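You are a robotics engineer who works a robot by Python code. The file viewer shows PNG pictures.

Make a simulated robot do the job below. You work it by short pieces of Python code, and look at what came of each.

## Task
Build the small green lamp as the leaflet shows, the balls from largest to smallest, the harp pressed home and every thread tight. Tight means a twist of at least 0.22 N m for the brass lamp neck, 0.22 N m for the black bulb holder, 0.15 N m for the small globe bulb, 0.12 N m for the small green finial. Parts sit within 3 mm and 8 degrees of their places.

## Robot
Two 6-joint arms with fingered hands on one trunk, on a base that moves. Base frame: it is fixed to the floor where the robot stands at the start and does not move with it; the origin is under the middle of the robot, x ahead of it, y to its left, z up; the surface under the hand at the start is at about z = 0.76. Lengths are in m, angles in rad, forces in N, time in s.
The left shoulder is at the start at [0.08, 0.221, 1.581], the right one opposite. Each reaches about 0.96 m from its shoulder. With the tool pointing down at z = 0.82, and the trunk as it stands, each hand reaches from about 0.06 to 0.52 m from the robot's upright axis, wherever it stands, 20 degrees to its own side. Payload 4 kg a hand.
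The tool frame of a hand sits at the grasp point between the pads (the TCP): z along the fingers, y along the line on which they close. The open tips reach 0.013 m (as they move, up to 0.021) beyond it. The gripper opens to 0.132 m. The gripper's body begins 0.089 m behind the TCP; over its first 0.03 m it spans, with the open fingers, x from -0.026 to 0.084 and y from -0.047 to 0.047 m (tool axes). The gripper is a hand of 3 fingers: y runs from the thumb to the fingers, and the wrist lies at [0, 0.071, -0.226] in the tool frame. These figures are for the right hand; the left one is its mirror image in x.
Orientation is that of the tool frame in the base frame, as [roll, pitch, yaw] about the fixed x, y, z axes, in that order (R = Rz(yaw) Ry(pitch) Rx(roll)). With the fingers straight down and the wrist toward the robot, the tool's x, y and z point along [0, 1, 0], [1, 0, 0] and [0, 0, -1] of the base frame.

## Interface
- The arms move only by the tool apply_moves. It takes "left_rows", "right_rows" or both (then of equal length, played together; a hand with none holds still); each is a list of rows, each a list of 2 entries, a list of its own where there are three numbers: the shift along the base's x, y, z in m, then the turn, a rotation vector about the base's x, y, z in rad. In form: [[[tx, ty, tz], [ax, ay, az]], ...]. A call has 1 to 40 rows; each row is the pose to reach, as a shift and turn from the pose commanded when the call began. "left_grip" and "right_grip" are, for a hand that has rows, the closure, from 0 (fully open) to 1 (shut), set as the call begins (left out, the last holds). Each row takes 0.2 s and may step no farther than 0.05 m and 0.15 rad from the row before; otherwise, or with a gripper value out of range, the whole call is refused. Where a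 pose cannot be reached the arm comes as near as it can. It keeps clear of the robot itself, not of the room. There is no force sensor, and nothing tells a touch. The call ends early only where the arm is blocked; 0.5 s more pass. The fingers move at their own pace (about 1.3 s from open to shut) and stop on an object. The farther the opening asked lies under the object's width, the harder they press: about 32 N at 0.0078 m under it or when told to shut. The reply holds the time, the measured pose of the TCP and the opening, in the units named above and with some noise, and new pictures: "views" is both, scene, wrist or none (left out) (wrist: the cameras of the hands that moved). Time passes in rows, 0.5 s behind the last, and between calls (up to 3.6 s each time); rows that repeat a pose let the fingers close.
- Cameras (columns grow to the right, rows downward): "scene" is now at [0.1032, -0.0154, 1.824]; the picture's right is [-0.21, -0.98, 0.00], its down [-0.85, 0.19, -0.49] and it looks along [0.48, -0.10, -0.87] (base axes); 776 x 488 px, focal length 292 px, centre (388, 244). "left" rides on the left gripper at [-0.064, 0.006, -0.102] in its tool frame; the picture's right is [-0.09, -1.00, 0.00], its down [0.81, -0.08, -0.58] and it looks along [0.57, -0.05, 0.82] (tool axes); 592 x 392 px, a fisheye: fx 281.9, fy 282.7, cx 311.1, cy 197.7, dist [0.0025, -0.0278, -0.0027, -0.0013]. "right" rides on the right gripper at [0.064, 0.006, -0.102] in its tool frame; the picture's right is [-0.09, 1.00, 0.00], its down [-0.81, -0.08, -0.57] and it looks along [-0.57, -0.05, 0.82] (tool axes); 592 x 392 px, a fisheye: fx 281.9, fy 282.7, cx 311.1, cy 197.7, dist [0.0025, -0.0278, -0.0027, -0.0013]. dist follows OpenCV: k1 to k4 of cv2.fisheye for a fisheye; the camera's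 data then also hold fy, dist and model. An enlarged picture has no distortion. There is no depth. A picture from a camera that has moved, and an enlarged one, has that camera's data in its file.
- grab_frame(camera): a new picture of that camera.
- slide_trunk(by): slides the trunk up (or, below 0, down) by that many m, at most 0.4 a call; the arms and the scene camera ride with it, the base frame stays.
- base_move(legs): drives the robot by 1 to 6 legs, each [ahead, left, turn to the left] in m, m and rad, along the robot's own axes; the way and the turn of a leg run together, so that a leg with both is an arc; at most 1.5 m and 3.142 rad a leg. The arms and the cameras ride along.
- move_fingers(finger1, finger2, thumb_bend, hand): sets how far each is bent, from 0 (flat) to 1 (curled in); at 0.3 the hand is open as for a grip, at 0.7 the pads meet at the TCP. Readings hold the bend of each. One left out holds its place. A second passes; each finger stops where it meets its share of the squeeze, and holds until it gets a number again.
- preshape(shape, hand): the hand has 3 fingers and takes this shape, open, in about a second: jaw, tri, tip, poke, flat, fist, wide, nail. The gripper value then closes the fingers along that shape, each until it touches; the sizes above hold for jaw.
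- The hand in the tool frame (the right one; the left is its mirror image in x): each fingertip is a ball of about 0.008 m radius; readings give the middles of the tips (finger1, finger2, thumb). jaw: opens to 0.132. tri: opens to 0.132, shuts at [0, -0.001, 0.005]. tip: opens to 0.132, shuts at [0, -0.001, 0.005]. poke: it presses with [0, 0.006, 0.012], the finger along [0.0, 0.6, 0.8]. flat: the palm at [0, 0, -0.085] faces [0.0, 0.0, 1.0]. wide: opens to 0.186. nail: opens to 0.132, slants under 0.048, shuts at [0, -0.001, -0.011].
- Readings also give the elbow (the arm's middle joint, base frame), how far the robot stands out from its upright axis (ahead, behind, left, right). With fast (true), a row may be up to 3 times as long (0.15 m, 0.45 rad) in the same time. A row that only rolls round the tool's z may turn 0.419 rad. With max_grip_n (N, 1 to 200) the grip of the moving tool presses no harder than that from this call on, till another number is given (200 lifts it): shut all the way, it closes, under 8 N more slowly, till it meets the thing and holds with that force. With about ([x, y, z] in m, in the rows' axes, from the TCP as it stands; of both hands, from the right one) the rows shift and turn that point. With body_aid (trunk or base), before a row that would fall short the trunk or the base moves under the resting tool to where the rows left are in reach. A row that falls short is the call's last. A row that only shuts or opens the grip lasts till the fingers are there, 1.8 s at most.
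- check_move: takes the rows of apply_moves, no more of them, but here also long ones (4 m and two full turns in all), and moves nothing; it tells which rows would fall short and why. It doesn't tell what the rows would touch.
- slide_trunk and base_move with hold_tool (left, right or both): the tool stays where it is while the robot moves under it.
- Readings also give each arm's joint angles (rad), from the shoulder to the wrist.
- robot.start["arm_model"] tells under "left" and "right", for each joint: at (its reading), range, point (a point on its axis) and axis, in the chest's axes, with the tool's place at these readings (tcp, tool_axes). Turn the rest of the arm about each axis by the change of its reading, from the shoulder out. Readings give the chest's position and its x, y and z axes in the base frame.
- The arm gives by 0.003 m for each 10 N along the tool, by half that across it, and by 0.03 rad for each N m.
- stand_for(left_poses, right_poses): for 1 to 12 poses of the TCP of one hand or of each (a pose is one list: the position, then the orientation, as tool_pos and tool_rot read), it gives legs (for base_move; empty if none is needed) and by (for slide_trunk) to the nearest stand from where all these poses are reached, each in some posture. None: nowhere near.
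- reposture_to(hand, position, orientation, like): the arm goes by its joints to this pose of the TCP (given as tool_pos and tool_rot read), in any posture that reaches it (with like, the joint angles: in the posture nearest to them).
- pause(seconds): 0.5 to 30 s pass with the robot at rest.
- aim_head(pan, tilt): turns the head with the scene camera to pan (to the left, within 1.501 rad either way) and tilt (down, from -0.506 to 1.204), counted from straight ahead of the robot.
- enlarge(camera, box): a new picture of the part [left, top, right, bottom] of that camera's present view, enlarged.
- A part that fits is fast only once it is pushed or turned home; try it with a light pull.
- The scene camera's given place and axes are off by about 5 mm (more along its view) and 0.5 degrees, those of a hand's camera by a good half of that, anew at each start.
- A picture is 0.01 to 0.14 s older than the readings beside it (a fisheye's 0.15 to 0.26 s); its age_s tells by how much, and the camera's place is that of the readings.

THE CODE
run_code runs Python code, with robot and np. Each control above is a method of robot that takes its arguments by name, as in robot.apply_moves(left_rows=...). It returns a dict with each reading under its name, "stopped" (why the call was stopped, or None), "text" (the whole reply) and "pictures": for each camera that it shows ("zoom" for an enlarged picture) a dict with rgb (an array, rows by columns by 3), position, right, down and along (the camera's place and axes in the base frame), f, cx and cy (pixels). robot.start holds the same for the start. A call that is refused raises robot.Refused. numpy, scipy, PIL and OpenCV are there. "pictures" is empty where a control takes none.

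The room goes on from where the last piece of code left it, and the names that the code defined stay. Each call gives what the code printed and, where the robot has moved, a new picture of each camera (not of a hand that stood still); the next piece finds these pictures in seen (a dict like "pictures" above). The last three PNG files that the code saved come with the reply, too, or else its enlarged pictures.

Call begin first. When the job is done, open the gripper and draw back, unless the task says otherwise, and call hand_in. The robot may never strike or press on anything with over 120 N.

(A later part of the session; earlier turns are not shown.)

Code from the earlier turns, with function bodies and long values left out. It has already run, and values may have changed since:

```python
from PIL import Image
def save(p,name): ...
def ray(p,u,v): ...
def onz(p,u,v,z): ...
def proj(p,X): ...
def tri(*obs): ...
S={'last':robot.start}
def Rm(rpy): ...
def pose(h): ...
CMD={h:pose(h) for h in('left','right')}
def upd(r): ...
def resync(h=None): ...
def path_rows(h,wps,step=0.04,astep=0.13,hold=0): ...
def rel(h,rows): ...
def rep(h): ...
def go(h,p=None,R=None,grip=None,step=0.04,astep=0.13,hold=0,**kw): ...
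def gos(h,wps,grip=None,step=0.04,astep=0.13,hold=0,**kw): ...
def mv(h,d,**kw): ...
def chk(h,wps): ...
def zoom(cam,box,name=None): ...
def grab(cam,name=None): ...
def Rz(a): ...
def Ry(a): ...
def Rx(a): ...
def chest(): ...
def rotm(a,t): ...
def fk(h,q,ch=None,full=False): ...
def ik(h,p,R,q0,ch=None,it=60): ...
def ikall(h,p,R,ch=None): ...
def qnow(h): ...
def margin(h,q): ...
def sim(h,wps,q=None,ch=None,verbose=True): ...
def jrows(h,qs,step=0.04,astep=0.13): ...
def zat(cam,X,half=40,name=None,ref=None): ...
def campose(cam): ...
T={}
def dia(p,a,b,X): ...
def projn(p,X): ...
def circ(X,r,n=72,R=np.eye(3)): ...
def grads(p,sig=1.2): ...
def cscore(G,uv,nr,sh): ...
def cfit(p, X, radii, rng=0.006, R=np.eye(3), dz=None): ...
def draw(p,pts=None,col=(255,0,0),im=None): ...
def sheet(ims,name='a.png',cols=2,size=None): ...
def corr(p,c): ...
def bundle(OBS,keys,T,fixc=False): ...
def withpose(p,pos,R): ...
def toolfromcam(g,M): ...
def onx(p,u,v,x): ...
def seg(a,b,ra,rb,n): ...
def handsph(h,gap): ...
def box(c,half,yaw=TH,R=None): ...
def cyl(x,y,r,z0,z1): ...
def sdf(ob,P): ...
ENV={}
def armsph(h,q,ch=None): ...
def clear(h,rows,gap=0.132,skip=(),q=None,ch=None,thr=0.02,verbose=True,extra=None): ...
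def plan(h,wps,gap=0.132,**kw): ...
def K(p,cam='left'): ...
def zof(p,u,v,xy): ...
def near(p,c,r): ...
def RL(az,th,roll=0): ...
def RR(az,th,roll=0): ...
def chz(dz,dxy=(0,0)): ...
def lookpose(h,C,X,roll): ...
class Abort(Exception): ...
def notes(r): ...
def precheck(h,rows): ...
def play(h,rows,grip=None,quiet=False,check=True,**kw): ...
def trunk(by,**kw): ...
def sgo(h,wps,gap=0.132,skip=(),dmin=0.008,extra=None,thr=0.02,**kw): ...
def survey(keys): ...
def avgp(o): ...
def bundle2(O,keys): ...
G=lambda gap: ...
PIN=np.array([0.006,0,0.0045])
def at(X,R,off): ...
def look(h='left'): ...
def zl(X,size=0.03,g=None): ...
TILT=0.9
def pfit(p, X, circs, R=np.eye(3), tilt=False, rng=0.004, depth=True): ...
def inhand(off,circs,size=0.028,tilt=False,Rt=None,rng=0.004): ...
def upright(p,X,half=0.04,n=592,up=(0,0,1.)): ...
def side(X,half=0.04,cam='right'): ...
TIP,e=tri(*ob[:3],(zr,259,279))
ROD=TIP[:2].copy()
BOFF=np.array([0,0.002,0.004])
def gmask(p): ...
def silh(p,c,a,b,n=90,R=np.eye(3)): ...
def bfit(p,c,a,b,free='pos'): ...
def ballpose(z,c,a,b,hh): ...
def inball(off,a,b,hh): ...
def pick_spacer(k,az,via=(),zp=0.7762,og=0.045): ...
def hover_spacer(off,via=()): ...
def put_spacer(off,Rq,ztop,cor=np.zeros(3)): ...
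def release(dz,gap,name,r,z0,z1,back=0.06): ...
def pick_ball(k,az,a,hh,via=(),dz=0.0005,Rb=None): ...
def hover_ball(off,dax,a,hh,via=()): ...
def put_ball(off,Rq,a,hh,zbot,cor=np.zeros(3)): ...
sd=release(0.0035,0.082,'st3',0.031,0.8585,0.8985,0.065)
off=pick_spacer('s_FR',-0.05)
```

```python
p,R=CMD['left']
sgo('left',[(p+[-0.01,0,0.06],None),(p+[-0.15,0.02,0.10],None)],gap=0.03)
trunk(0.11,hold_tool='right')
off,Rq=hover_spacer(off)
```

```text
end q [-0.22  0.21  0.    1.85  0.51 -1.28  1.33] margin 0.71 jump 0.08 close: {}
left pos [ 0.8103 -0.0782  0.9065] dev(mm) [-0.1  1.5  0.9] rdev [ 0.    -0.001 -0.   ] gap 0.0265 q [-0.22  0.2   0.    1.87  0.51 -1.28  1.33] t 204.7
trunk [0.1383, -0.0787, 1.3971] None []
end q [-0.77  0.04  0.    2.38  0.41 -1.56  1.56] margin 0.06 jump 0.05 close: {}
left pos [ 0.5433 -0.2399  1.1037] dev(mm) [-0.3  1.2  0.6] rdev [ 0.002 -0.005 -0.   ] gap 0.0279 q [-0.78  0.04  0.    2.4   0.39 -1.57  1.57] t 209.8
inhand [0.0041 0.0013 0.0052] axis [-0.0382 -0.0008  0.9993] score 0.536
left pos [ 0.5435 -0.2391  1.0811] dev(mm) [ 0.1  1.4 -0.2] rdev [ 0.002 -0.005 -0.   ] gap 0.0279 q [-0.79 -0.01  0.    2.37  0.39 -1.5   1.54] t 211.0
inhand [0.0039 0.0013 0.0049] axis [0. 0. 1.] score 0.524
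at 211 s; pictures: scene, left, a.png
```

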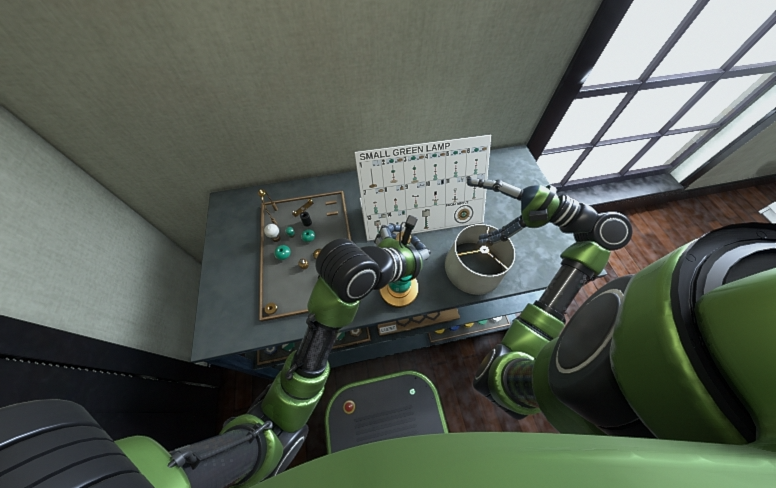

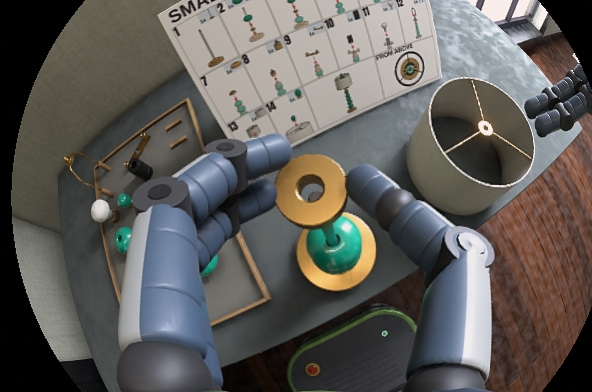

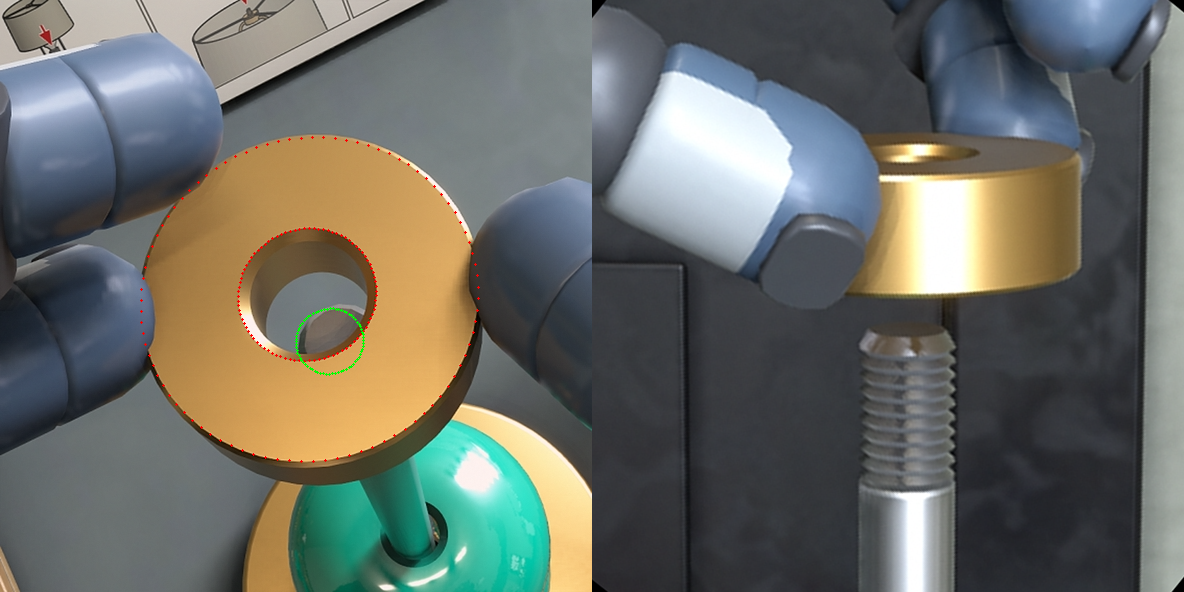

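```python
print(S['tp'][0]-CMD['left'][0])
cor=np.array([-0.0009,-0.0012,0])
mv('left',cor,quiet=True)
put_spacer(off,Rq,0.8985+0.012,cor)
```

```text
[-0.0002  0.0004  0.0008]
left pos [ 0.5438 -0.2424  1.0529] dev(mm) [ 1.3 -0.7  1.6] rdev [ 0.002 -0.005 -0.   ] gap 0.0279 q [-0.79 -0.06  0.    2.32  0.39 -1.41  1.5 ] t 213.3
inhand [0.0041 0.0014 0.0053] axis [0. 0. 1.] score 0.428
left pos [ 0.5421 -0.2404  0.9192] dev(mm) [-0.4  1.3  0.6] rdev [ 0.002 -0.005 -0.   ] gap 0.0272 q [-0.79 -0.2   0.    2.04  0.46 -1.03  1.32] t 217.3
inhand [0.004  0.0011 0.0053] axis [0. 0. 1.] score 0.417
at 217 s; pictures: scene, left, a.png
```

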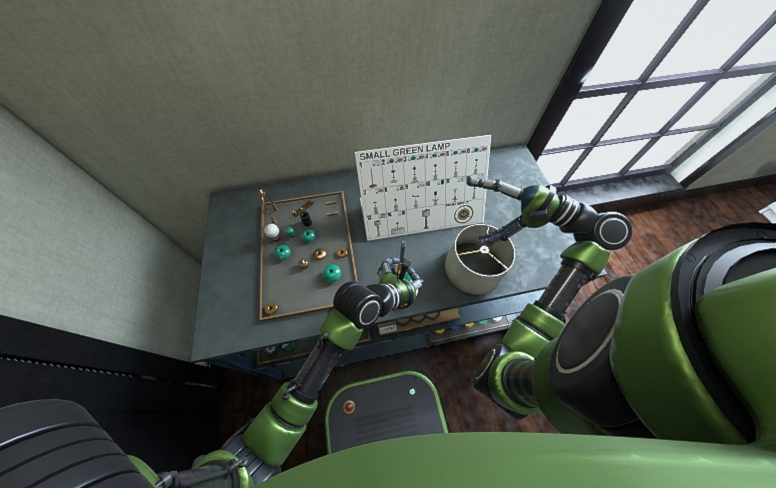

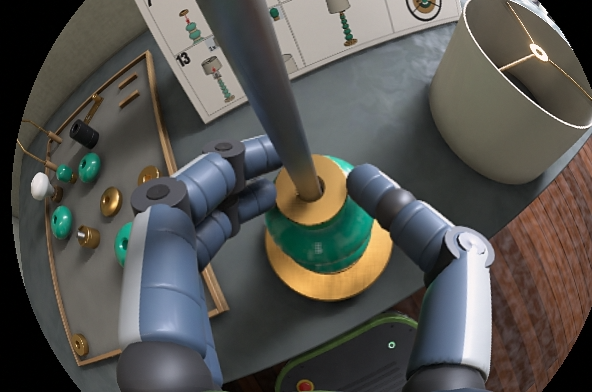

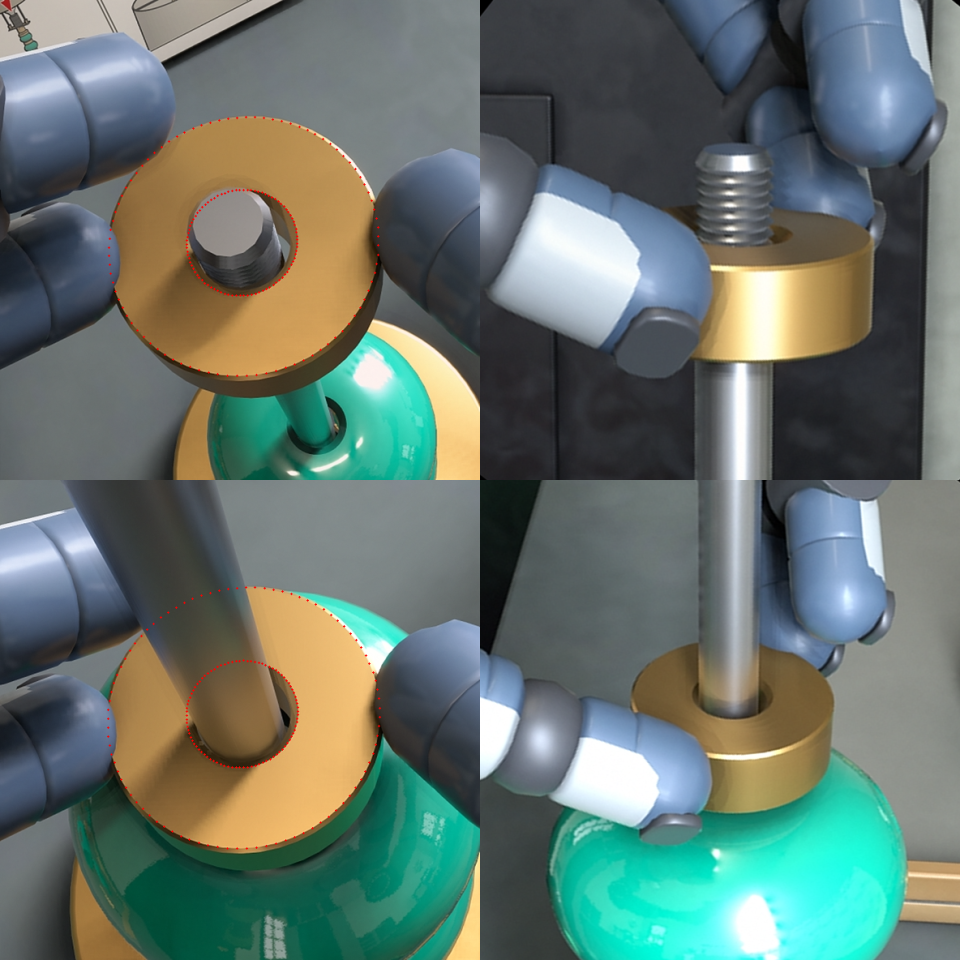

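```python
sd0=release(0.003,0.055,'st4',0.017,0.8985,0.9105)
T['b3']=np.array([0.6545,-0.0525,0.803])
off,dax=pick_ball('b3',-0.1,0.028,0.018,via=[at([0.55,-0.10,0.93],RL(-0.2,TILT),BOFF)],dz=0.0005)
Image.open('a.png').save('b.png'); sheet([sd0],'c.png')
p,R=CMD['left']
off,Rq=hover_ball(off,dax,0.028,0.018,via=[(p+[0,0,0.10],None)])
```

```text
end q [-0.86 -0.31  0.    2.26  0.38 -1.1   1.45] margin 0.3 jump 0.05 close: {'rod': (0.0149, 'tip', 2), 'st3': (0.0076, 'tip', 0), 'st4': (0.0096, 'tip', 0)}
left pos [ 0.4914 -0.2128  0.9678] dev(mm) [1.6 0.1 2.2] rdev [ 0.002 -0.005 -0.   ] gap 0.0549 q [-0.88 -0.32  0.    2.28  0.36 -1.1   1.46] t 221.3
end q [-0.28 -0.29  0.    1.82  0.79 -0.68  1.1 ] margin 0.3 jump 0.05 close: {'b3': (0.0113, 'tip', 20)}
left pos [ 0.6519 -0.0551  0.832 ] dev(mm) [ 0.7 -0.9 -0.5] rdev [-0.    -0.004 -0.002] gap 0.069 q [-0.29 -0.3   0.    1.83  0.79 -0.68  1.11] t 223.9
seen [ 0.6518 -0.0517  0.785 ] 0.027899006820532514 [ 0.6545 -0.0525  0.785 ] 0.5035498608945649
end q [-0.28 -0.28  0.    1.67  0.92 -0.59  0.94] margin 0.79 jump 0.06 close: {'table': (0.0035, 'tip', 2), 'b3': (0.0045, 'tip', 0), 'floor': (0.0005, 'tip', 2)}
left pos [ 0.6488 -0.0518  0.7889] dev(mm) [0.3 1.5 0.9] rdev [-0.001 -0.003 -0.002] gap 0.069 q [-0.28 -0.29  0.    1.69  0.92 -0.59  0.94] t 225.2
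ball [-0.0012  0.0015  0.0027] axis [-0.0243  0.0371  0.999 ] e 0.65
left pos [ 0.6485 -0.0533  0.8186] dev(mm) [0.  0.  0.6] rdev [-0.    -0.001 -0.004] gap 0.0494 q [-0.28 -0.31  0.    1.79  0.83 -0.65  1.05] t 228.3
[[-0.0119, 0.0332, 0.005], [0.0118, 0.0342, 0.0047], [0.0005, -0.0314, 0.0045]]
ball [-0.0014  0.0015  0.0031] axis [-0.0055  0.0337  0.9994] e 0.87
tilt change [ 0.0167 -0.0022  0.0004]
end q [-0.78 -0.02  0.    2.41  0.39 -1.37  1.74] margin 0.02 jump 0.05 close: {}
left pos [ 0.5417 -0.2393  1.1085] dev(mm) [-0.7 -0.2  0.6] rdev [ 0.005 -0.002  0.002] gap 0.0488 q [-0.8  -0.02  0.    2.42  0.36 -1.38  1.75] t 231.6
ball [-0.0017  0.0017  0.0028] axis [0.0022 0.0205 0.9998] e 0.81
left pos [ 0.5421 -0.24    1.0856] dev(mm) [-0.3 -0.7  1. ] rdev [ 0.005 -0.002  0.002] gap 0.0488 q [-0.8  -0.06  0.    2.39  0.37 -1.3   1.72] t 232.7
ball [-0.0017  0.0017  0.0029] axis [ 0.0316 -0.0034  0.9995] e 0.91
right cam: ball-tip [ 0.0043 -0.0054  0.0259] 1.2852610546281504
at 233 s; pictures: scene, left, b.png, c.png, a.png
```

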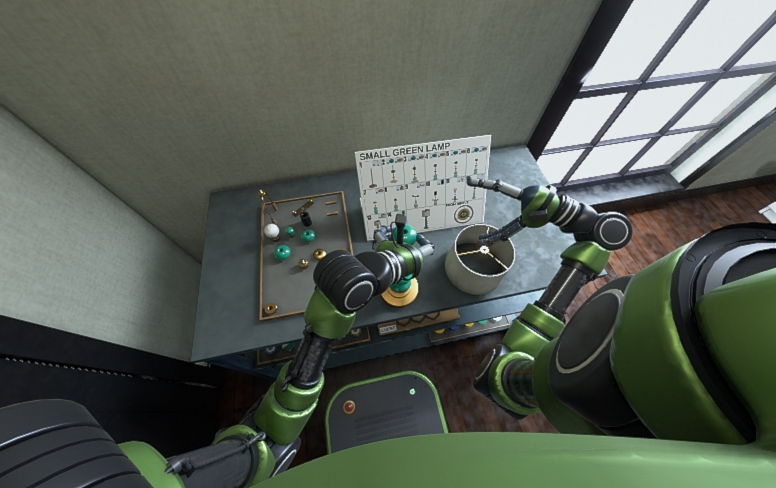

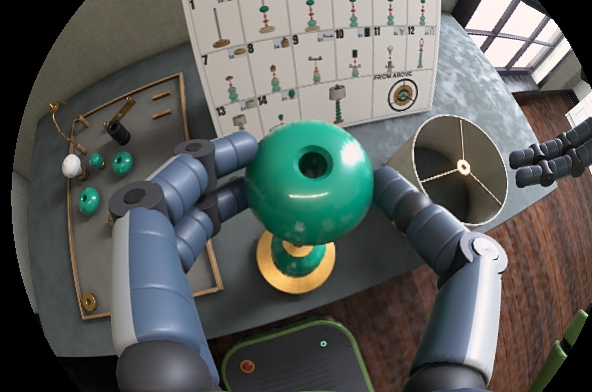

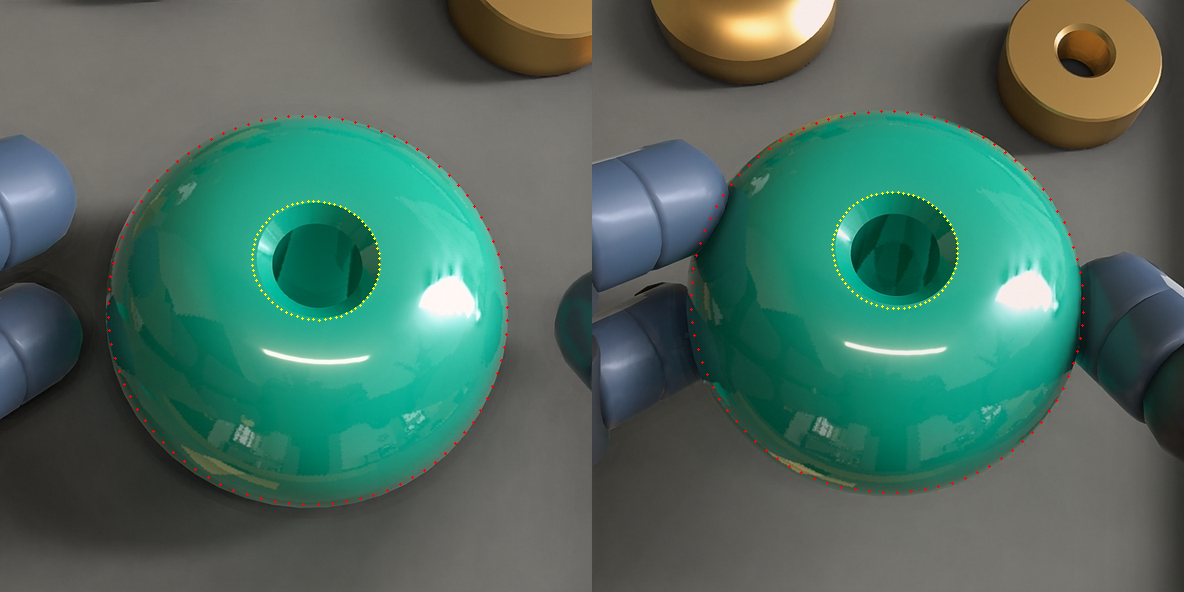

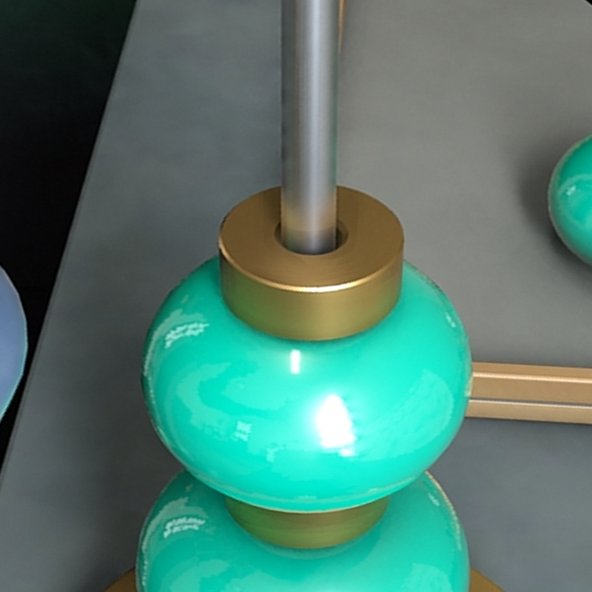

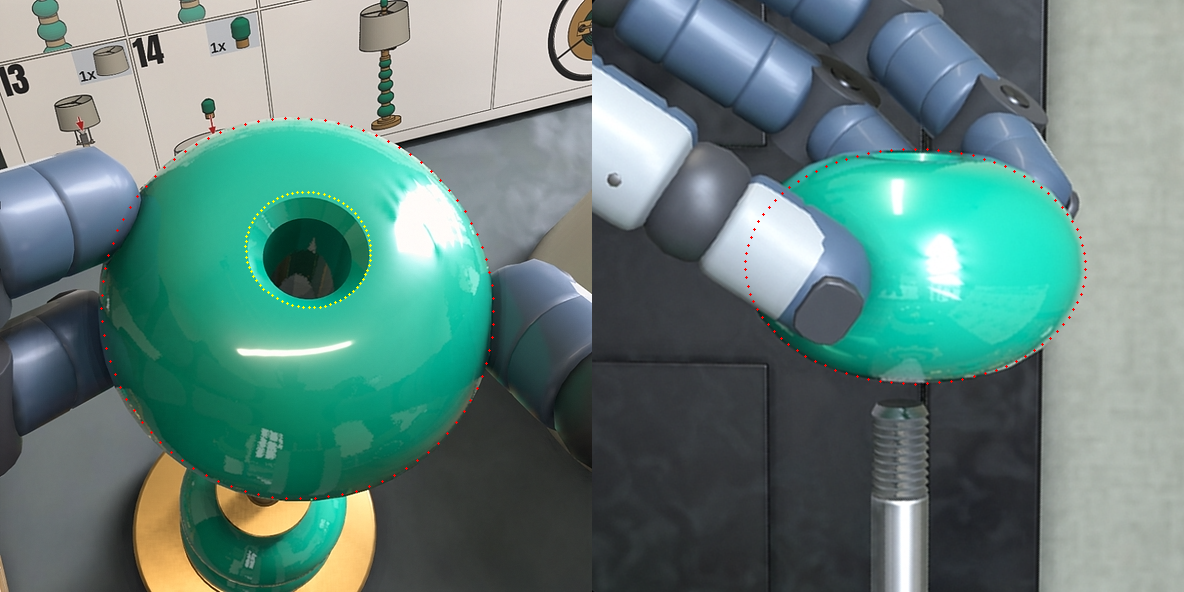

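```python
cor=np.array([-0.0022,-0.0003,0])
mv('left',cor+[0,0,-0.002],hold=1)
g=look(); p,R=S['tp']; print('ball-tip by left',p+R@off-TIP)
sd=side(TIP+[0,0,0.02],0.05); zs=side(TIP+[0,0,0.02],0.05,'scene'); sheet([sd,zs])
```

```text
left pos [ 0.541  -0.2405  1.0834] dev(mm) [ 0.8 -0.9  0.8] rdev [ 0.005 -0.002  0.002] gap 0.0491 q [-0.8  -0.07  0.    2.39  0.37 -1.29  1.72] t 233.3
ball-tip by left [-0.0013 -0.0013  0.0264]
at 233 s; pictures: scene, a.png
```

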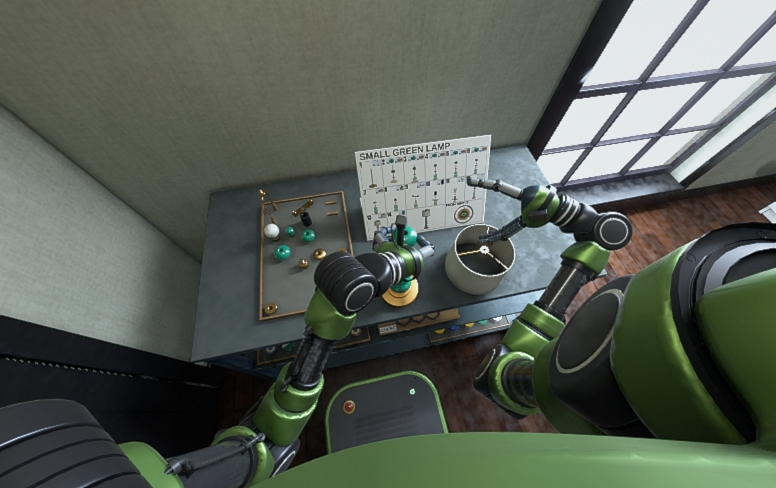

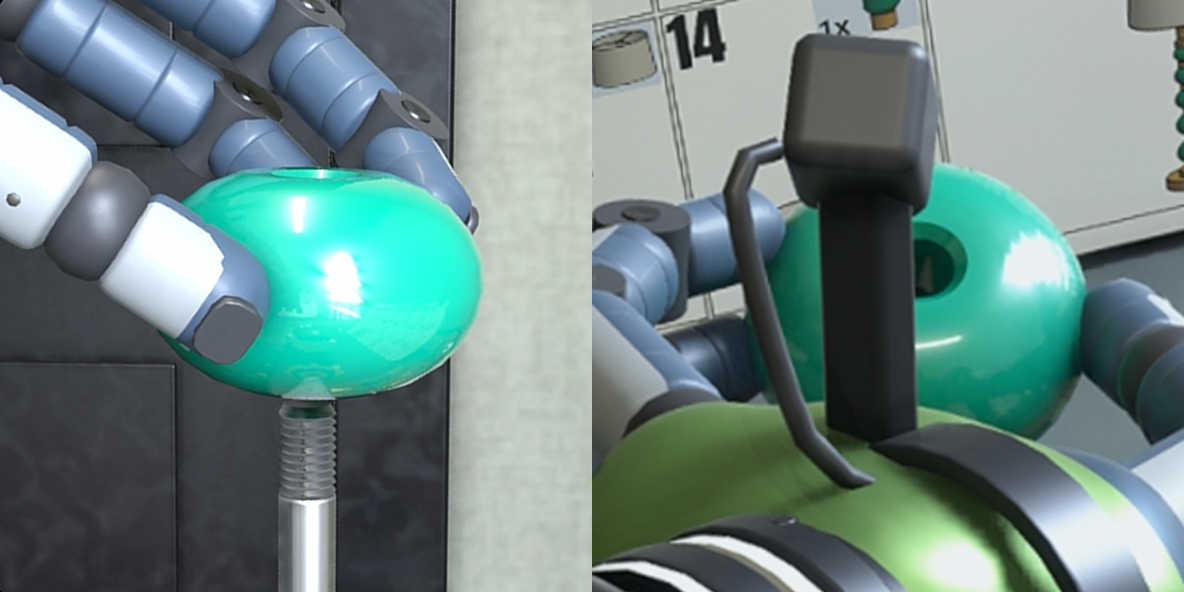

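```python
cor=np.array([-0.0028,0.0002,0])
put_ball(off,Rq,0.028,0.018,0.9105,cor)
```

```text
left pos [ 0.5396 -0.2399  1.0658] dev(mm) [ 0.  -0.8  0.2] rdev [ 0.006 -0.004  0.004] gap 0.0497 q [-0.81 -0.11  0.    2.36  0.37 -1.23  1.7 ] t 235.1
ball [-0.0018  0.0016  0.0029] axis [-0.0118  0.0293  0.9995] e 1.11
left pos [ 0.5413 -0.2379  0.9349] dev(mm) [1.7 1.2 1. ] rdev [ 0.006 -0.001  0.002] gap 0.0497 q [-0.8  -0.24  0.    2.07  0.48 -0.85  1.49] t 239.5
ball [-0.0018  0.0015  0.003 ] axis [0.0095 0.0189 0.9998] e 1.47
at 240 s; pictures: scene, left, a.png
```

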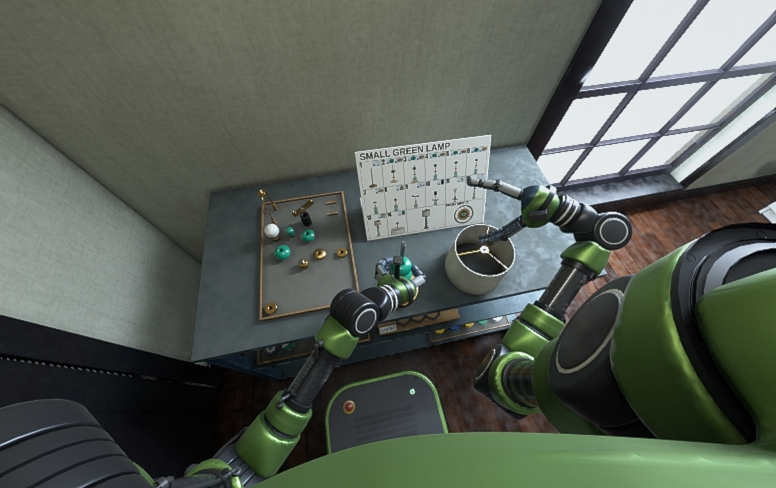

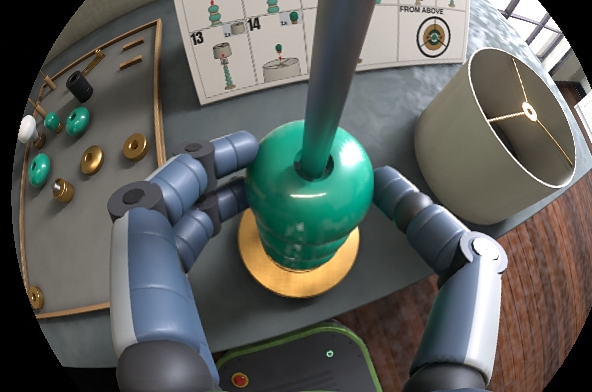

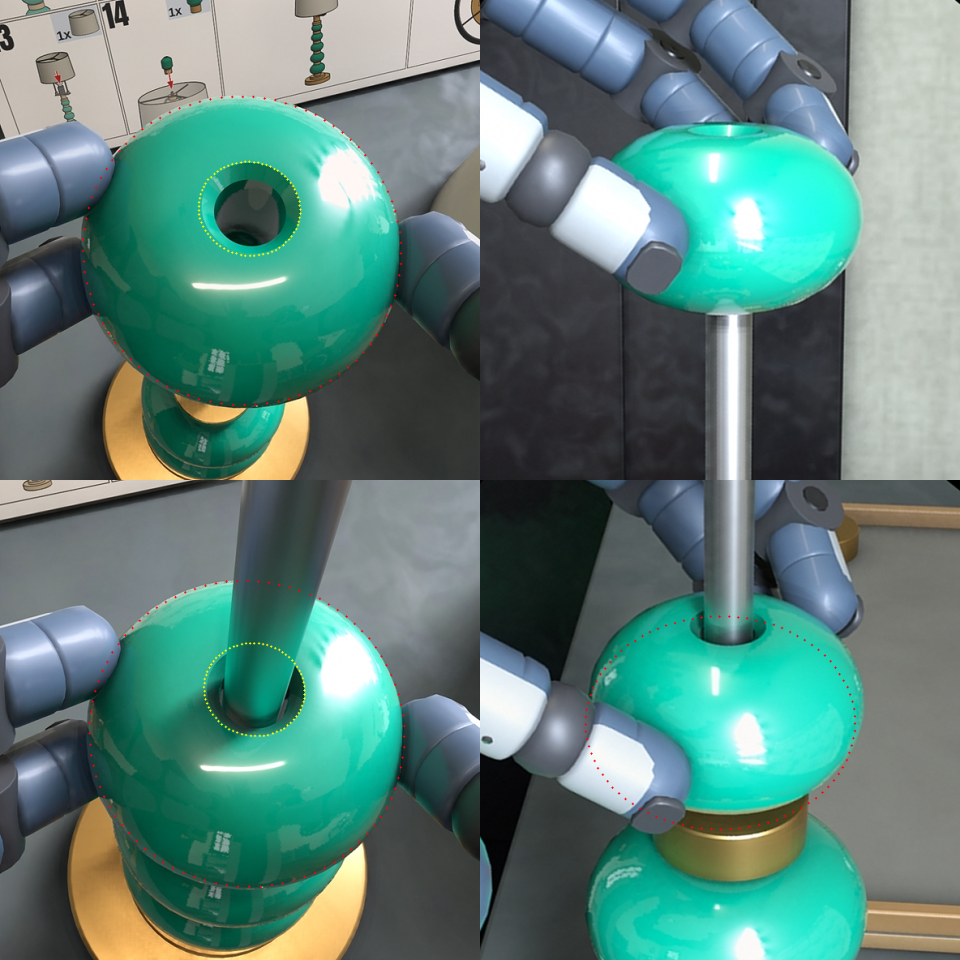

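```python
sd0=release(0.005,0.076,'st5',0.028,0.9105,0.9465,0.065)
print(zof(sd0,300,222,ROD))
off=pick_spacer('s_MR',-1.15,via=[at([0.56,-0.10,0.97],RL(-0.4,TILT,0.248),PIN),at([0.68,-0.08,0.90],RL(-0.9,TILT,0.248),PIN)])
Image.open('a.png').save('b.png'); sheet([sd0],'c.png')
p,R=CMD['left']
off,Rq=hover_spacer(off,via=[(p+[0,0,0.08],None),at([0.66,-0.08,0.98],RL(-0.4,TILT,0.248),PIN)])
```

```text
end q [-0.89 -0.38  0.    2.3   0.36 -0.9   1.65] margin 0.26 jump 0.04 close: {'st3': (0.0191, 'tip', 0), 'st5': (0.0075, 'tip', 1)}
left pos [ 0.4831 -0.2079  0.9802] dev(mm) [0.6 0.1 1.3] rdev [ 0.004 -0.003  0.003] gap 0.0753 q [-0.91 -0.38  0.    2.31  0.33 -0.9   1.68] t 243.4
[ 0.5468 -0.2394  0.9474]
end q [-0.01  0.31  0.    1.1   0.87 -1.75 -0.03] margin 0.12 jump 0.11 close: {'rimR': (0.0154, 'tip', 27), 's_MR': (0.015, 'tip', 27)}
left pos [ 0.7186 -0.1014  0.8057] dev(mm) [-0.3 -1.4  0.1] rdev [-0.003 -0.007 -0.004] gap 0.0455 q [-0.01  0.29  0.    1.13  0.87 -1.76 -0.02] t 246.4
seen [ 0.7185 -0.0985  0.779 ] [ 0.7202 -0.0993  0.7798] 0.34
end q [-0.01  0.32  0.    1.02  0.86 -1.71 -0.08] margin 0.27 jump 0.07 close: {'table': (0.0032, 'tip', 1), 'floor': (0.0002, 'tip', 1)}
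left pos [ 0.7185 -0.0998  0.7866] dev(mm) [ 0.6 -0.3  3. ] rdev [-0.003 -0.007 -0.003] gap 0.0455 q [-0.01  0.31  0.    1.05  0.86 -1.72 -0.08] t 247.4
left pos [ 0.7168 -0.0995  0.8078] dev(mm) [-1.1 -0.   2.2] rdev [-0.    -0.008 -0.004] gap 0.0275 q [-0.01  0.28  0.    1.15  0.87 -1.76 -0.01] t 250.8
[[-0.0126, 0.0186, 0.0048], [0.0115, 0.0234, 0.0049], [0.0, -0.024, 0.0041]]
inhand [0.0038 0.0011 0.0057] axis [0.0249 0.0307 0.9992] score 0.555
rel PIN [ 0.0015 -0.002   0.0012]
end q [-0.77  0.04  0.    2.39  0.41 -1.57  1.56] margin 0.06 jump 0.1 close: {}
left pos [ 0.544  -0.2412  1.1008] dev(mm) [ 1.  -1.2 -2.6] rdev [-0.001 -0.     0.001] gap 0.0275 q [-0.78  0.04  0.    2.4   0.4  -1.57  1.57] t 254.7
inhand [0.0039 0.0011 0.0063] axis [0.0049 0.0156 0.9999] score 0.513
left pos [ 0.5432 -0.2399  1.0824] dev(mm) [ 0.5 -0.1  0.5] rdev [ 0.    -0.003 -0.001] gap 0.0275 q [-0.78 -0.01  0.    2.37  0.4  -1.5   1.54] t 255.9
inhand [0.0038 0.0011 0.006 ] axis [0. 0. 1.] score 0.508
at 256 s; pictures: scene, left, b.png, c.png, a.png
```

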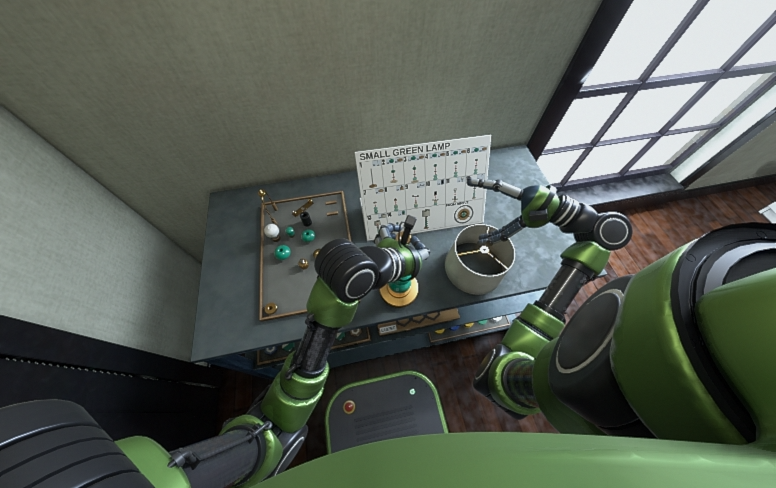

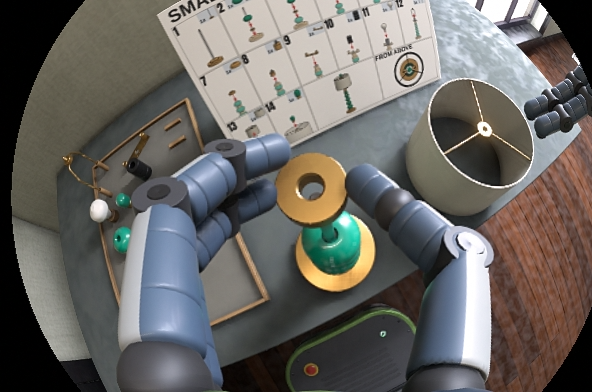

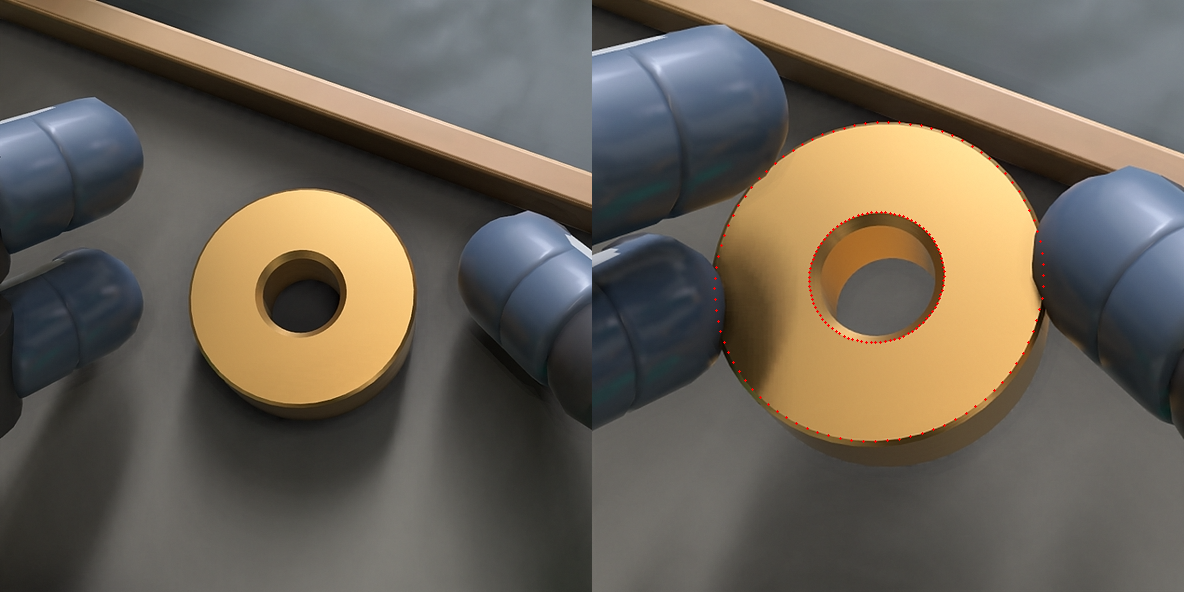

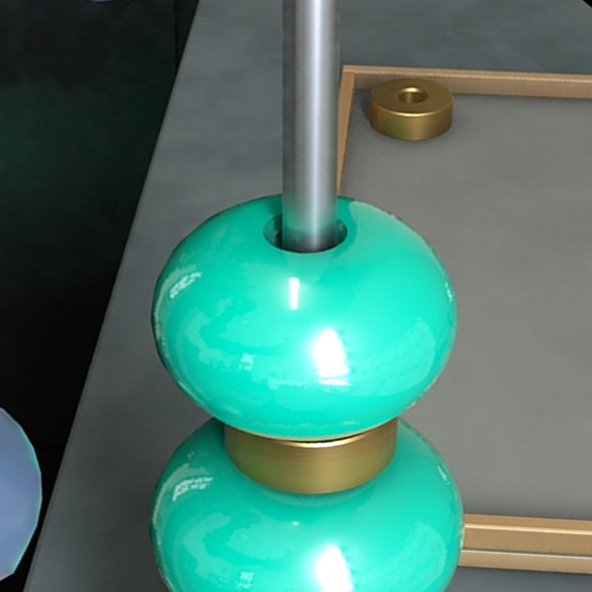

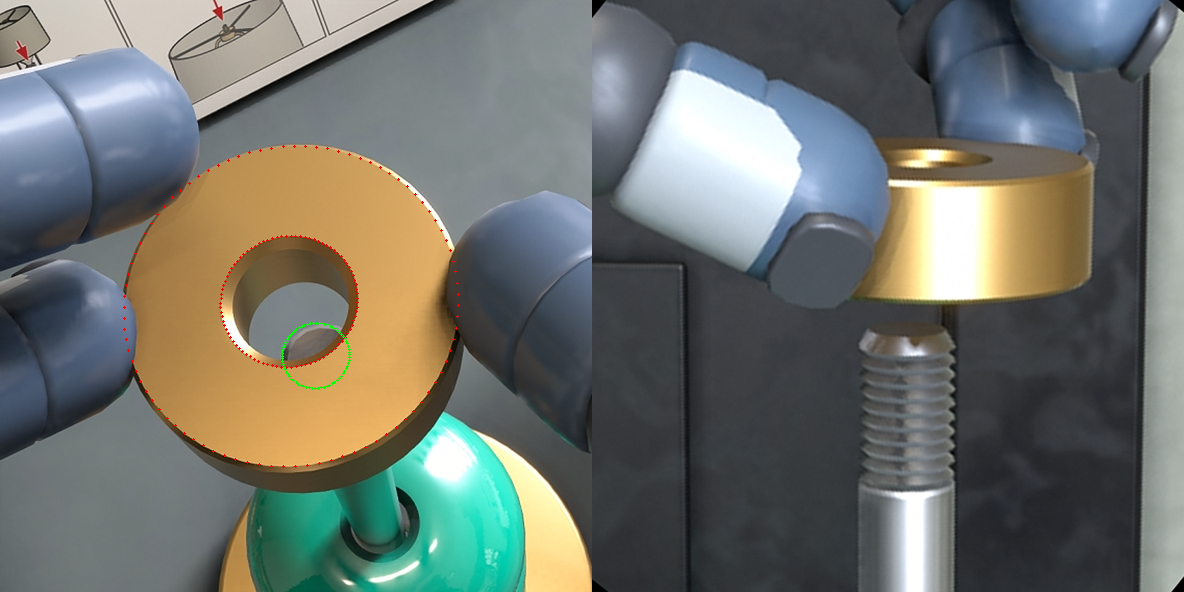

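```python
cor=np.array([-0.0019,-0.0007,0])
mv('left',cor,quiet=True)
put_spacer(off,Rq,0.9465+0.012,cor)
```

```text
left pos [ 0.5412 -0.2417  1.0548] dev(mm) [ 0.4 -1.2  2.9] rdev [-0.001 -0.002  0.   ] gap 0.0275 q [-0.79 -0.06  0.    2.33  0.4  -1.41  1.51] t 258.4
inhand [0.0034 0.0012 0.006 ] axis [0. 0. 1.] score 0.423
left pos [ 0.541  -0.2405  0.9689] dev(mm) [0.2 0.  1.7] rdev [-0.003 -0.    -0.001] gap 0.0275 q [-0.79 -0.17  0.    2.16  0.43 -1.15  1.39] t 261.2
inhand [0.003  0.0014 0.0059] axis [0. 0. 1.] score 0.476
at 261 s; pictures: scene, left, a.png
```

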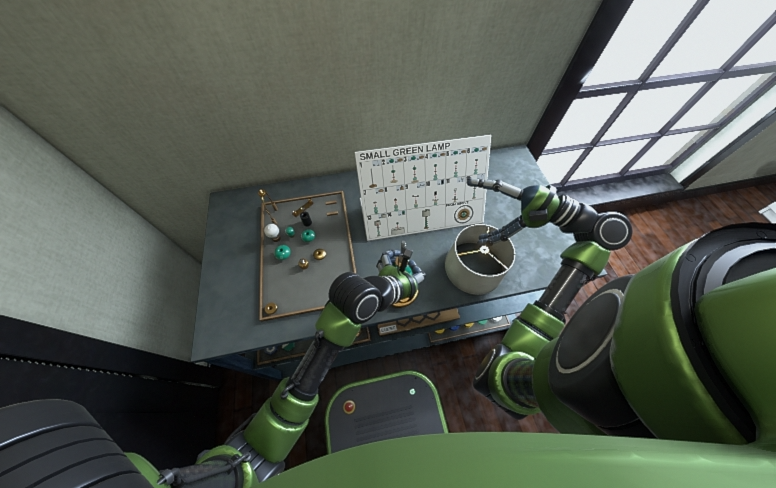

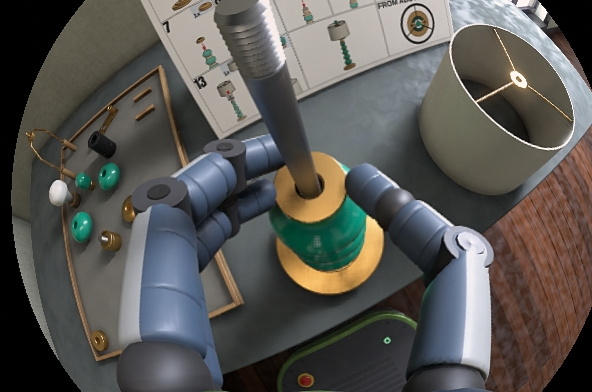

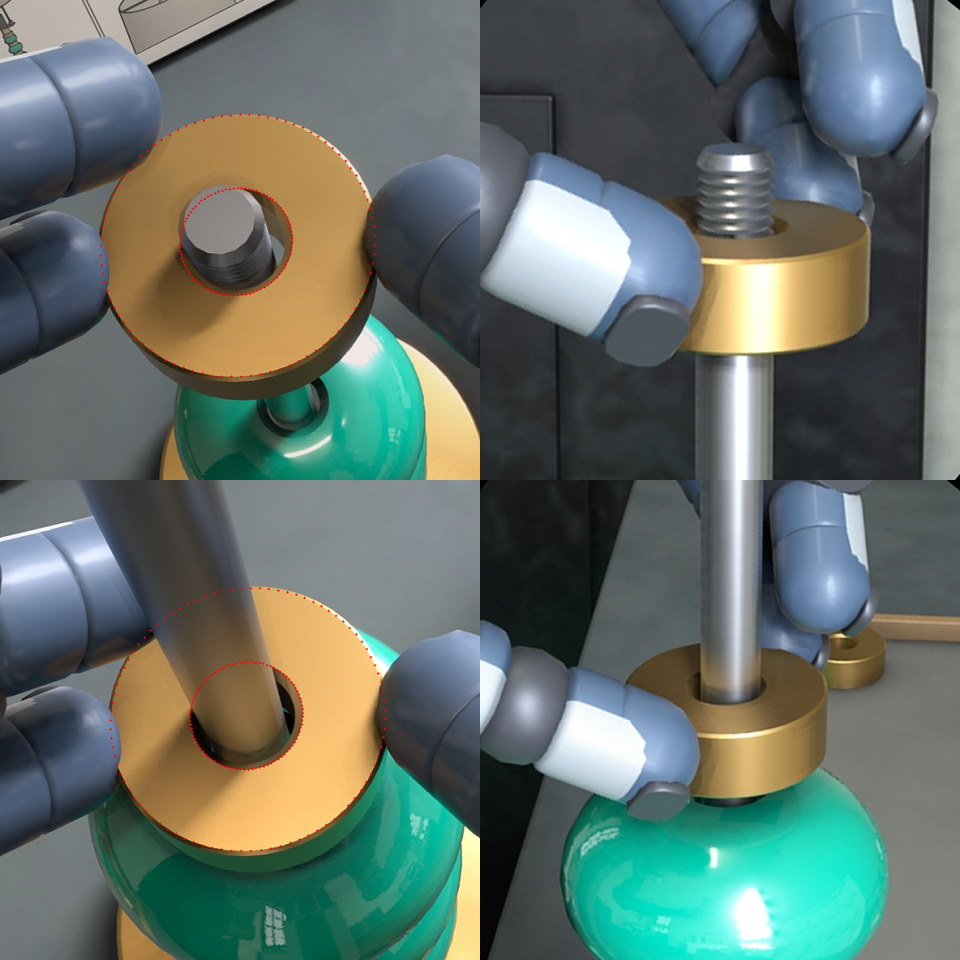

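```python
sd0=release(0.0055,0.055,'st6',0.017,0.9465,0.9585)
TL2=0.3
off,dax=pick_ball('b4',0,0.025,0.016,via=[at([0.58,-0.08,1.0],RL(-0.1,0.7),BOFF),at([0.72,0.05,0.92],RL(0.1,TL2),BOFF)],dz=0.0003,Rb=RL(0.1,TL2))
sheet([sd0],'c.png')
for az in(-0.3,0,0.3):
    Rq=RL(az,TL2); print(az); plan('left',[(CMD['left'][0]+[-0.02,0,0.1],None),at([0.62,-0.12,1.11],RL(0.2,TL2),off),at(TIP+[0,0,0.05],Rq,off),at([*ROD,0.9745],Rq,off)],0.045)
```

```text
end q [-0.87 -0.27  0.    2.37  0.35 -1.24  1.51] margin 0.19 jump 0.04 close: {'rod': (0.0149, 'tip', 2), 'st5': (0.0078, 'tip', 0), 'st6': (0.0093, 'tip', 0)}
left pos [ 0.4896 -0.2116  1.0161] dev(mm) [1.5 0.2 4.4] rdev [-0.004 -0.002  0.001] gap 0.0548 q [-0.88 -0.27  0.    2.39  0.34 -1.25  1.52] t 265.4
end q [ 0.13  0.23  0.    1.47  0.69 -1.4   1.52] margin 0.15 jump 0.05 close: {'b4': (0.0152, 'tip', 33)}
left pos [0.7752 0.086  0.8321] dev(mm) [-0.1  0.5  0.3] rdev [ 0.004 -0.002 -0.002] gap 0.0637 q [ 0.13  0.22  0.    1.5   0.68 -1.41  1.52] t 269.4
seen [0.7779 0.0878 0.783 ] 0.025675403708817043 [0.7763 0.0876 0.783 ] 0.6093714459474533
end q [ 0.13  0.24  0.    1.32  0.71 -1.29  1.43] margin 0.64 jump 0.08 close: {'floor': (0.0038, 'tip', 2)}
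left pos [0.7775 0.0847 0.7881] dev(mm) [ 0.6 -1.   1. ] rdev [ 0.004 -0.002 -0.002] gap 0.0637 q [ 0.13  0.23  0.    1.35  0.7  -1.3   1.43] t 270.7
ball [0.0002 0.002  0.0038] axis [0.0167 0.031  0.9994] e 1.27
left pos [0.7763 0.0856 0.8181] dev(mm) [-0.6 -0.1  1. ] rdev [ 0.004 -0.002 -0.002] gap 0.044 q [ 0.13  0.22  0.    1.45  0.69 -1.37  1.49] t 274.1
[[-0.0117, 0.0295, 0.0049], [0.0116, 0.0303, 0.005], [-0.0008, -0.0292, 0.0028]]
ball [-0.0002  0.0008  0.0015] axis [0.0151 0.0424 0.999 ] e 1.76
tilt change [-0.0008  0.0121 -0.0004]
-0.3
end q [-0.72  0.14  0.    2.03  0.46 -1.56  2.12] margin 0.11 jump 0.05 close: {'rod': (0.0069, 'palm', 47), 'st5': (0.0134, 'tip', 47), 'st6': (0.0091, 'tip', 47)}
0
end q [-0.79  0.13  0.    2.04  0.23 -1.45  2.42] margin 0.12 jump 0.05 close: {'rod': (0.0069, 'palm', 47), 'st5': (0.0134, 'tip', 47), 'st6': (0.0091, 'tip', 47)}
0.3
end q [-0.86  0.15  0.    2.01 -0.02 -1.42  2.72] margin 0.12 jump 0.05 close: {'rod': (0.0069, 'palm', 47), 'st5': (0.0134, 'tip', 47), 'st6': (0.0091, 'tip', 47)}
at 274 s; pictures: scene, left, a.png, c.png
```

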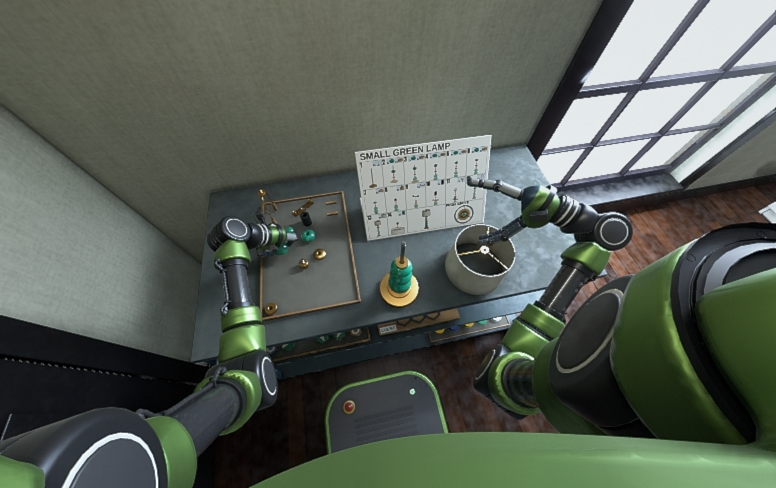

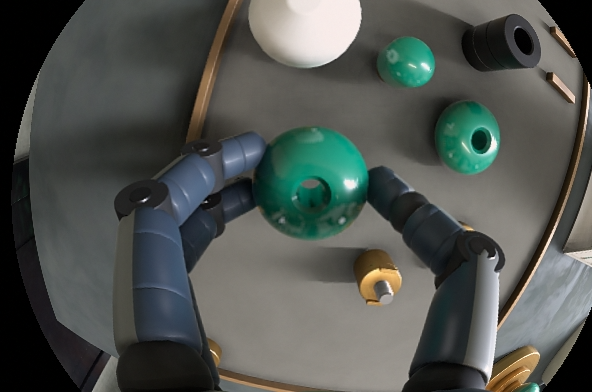

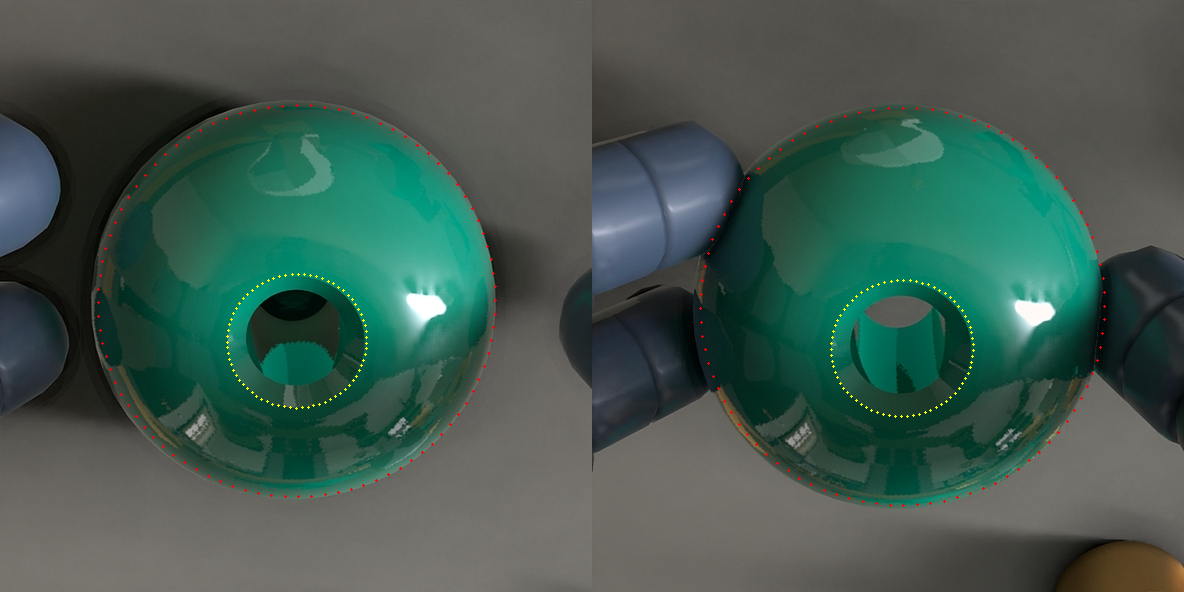

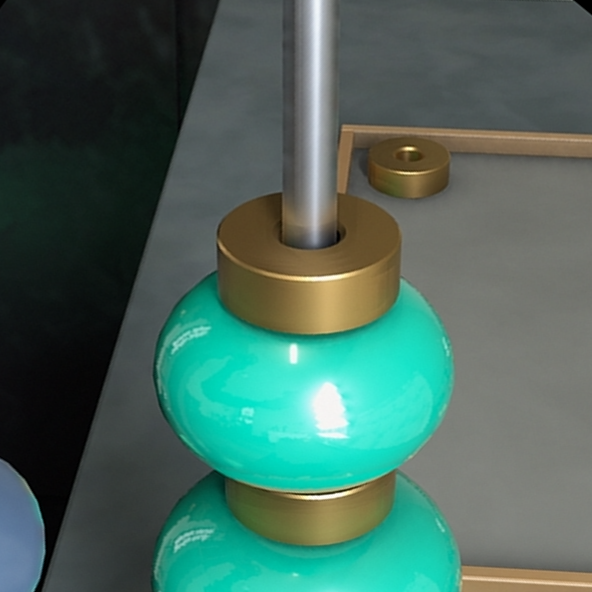

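```python
def hover_ball2(off,a,hh,via=(),cor=np.zeros(3)):
    Rq=RL(-0.3,TL2)
    sgo('left',list(via)+[at([0.62,-0.13,1.11],RL(0.2,TL2),off),at(TIP+cor+[0,0,0.05],Rq,off)],gap=2*a-0.006,extra=np.array([np.r_[BOFF,a]]),dmin=0.005,hold=1)
    off,axt,im=inball(off,a,hh+0.0012,hh)
    gos('left',[at(TIP+cor+[0,0,hh+0.006],Rq,off)],step=0.008,hold=2)
    o2,axt,im=inball(off,a,hh+0.0012,hh); sd=side(TIP+[0,0,0.02],0.04); p,R=S['tp']; print('ball-tip by left',p+R@o2-TIP)
    sheet([im,sd]); return off,Rq
off,Rq=hover_ball2(off,0.0252,0.016,via=[(CMD['left'][0]+[-0.02,0,0.1],None)],cor=np.array([-0.001,0,0]))
```

```text
end q [-0.72  0.37  0.    2.18  0.49 -1.9   2.3 ] margin 0.11 jump 0.05 close: {}
left pos [ 0.5453 -0.2408  1.1107] dev(mm) [ 1.2 -0.8  2.1] rdev [ 0.001 -0.006 -0.003] gap 0.044 q [-0.73  0.37  0.    2.2   0.48 -1.91  2.3 ] t 278.9
ball [-0.0002  0.0009  0.0019] axis [0.0119 0.0328 0.9994] e 2.78
left pos [ 0.5455 -0.2409  1.081 ] dev(mm) [ 1.4 -0.8  0. ] rdev [ 0.001 -0.006 -0.003] gap 0.044 q [-0.73  0.31  0.    2.18  0.47 -1.84  2.27] t 280.3
ball [-0.0012  0.0017  0.0004] axis [ 0.0196 -0.0222  0.9996] e 1.68
ball-tip by left [0.001  0.0001 0.024 ]
at 280 s; pictures: scene, left, a.png
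```

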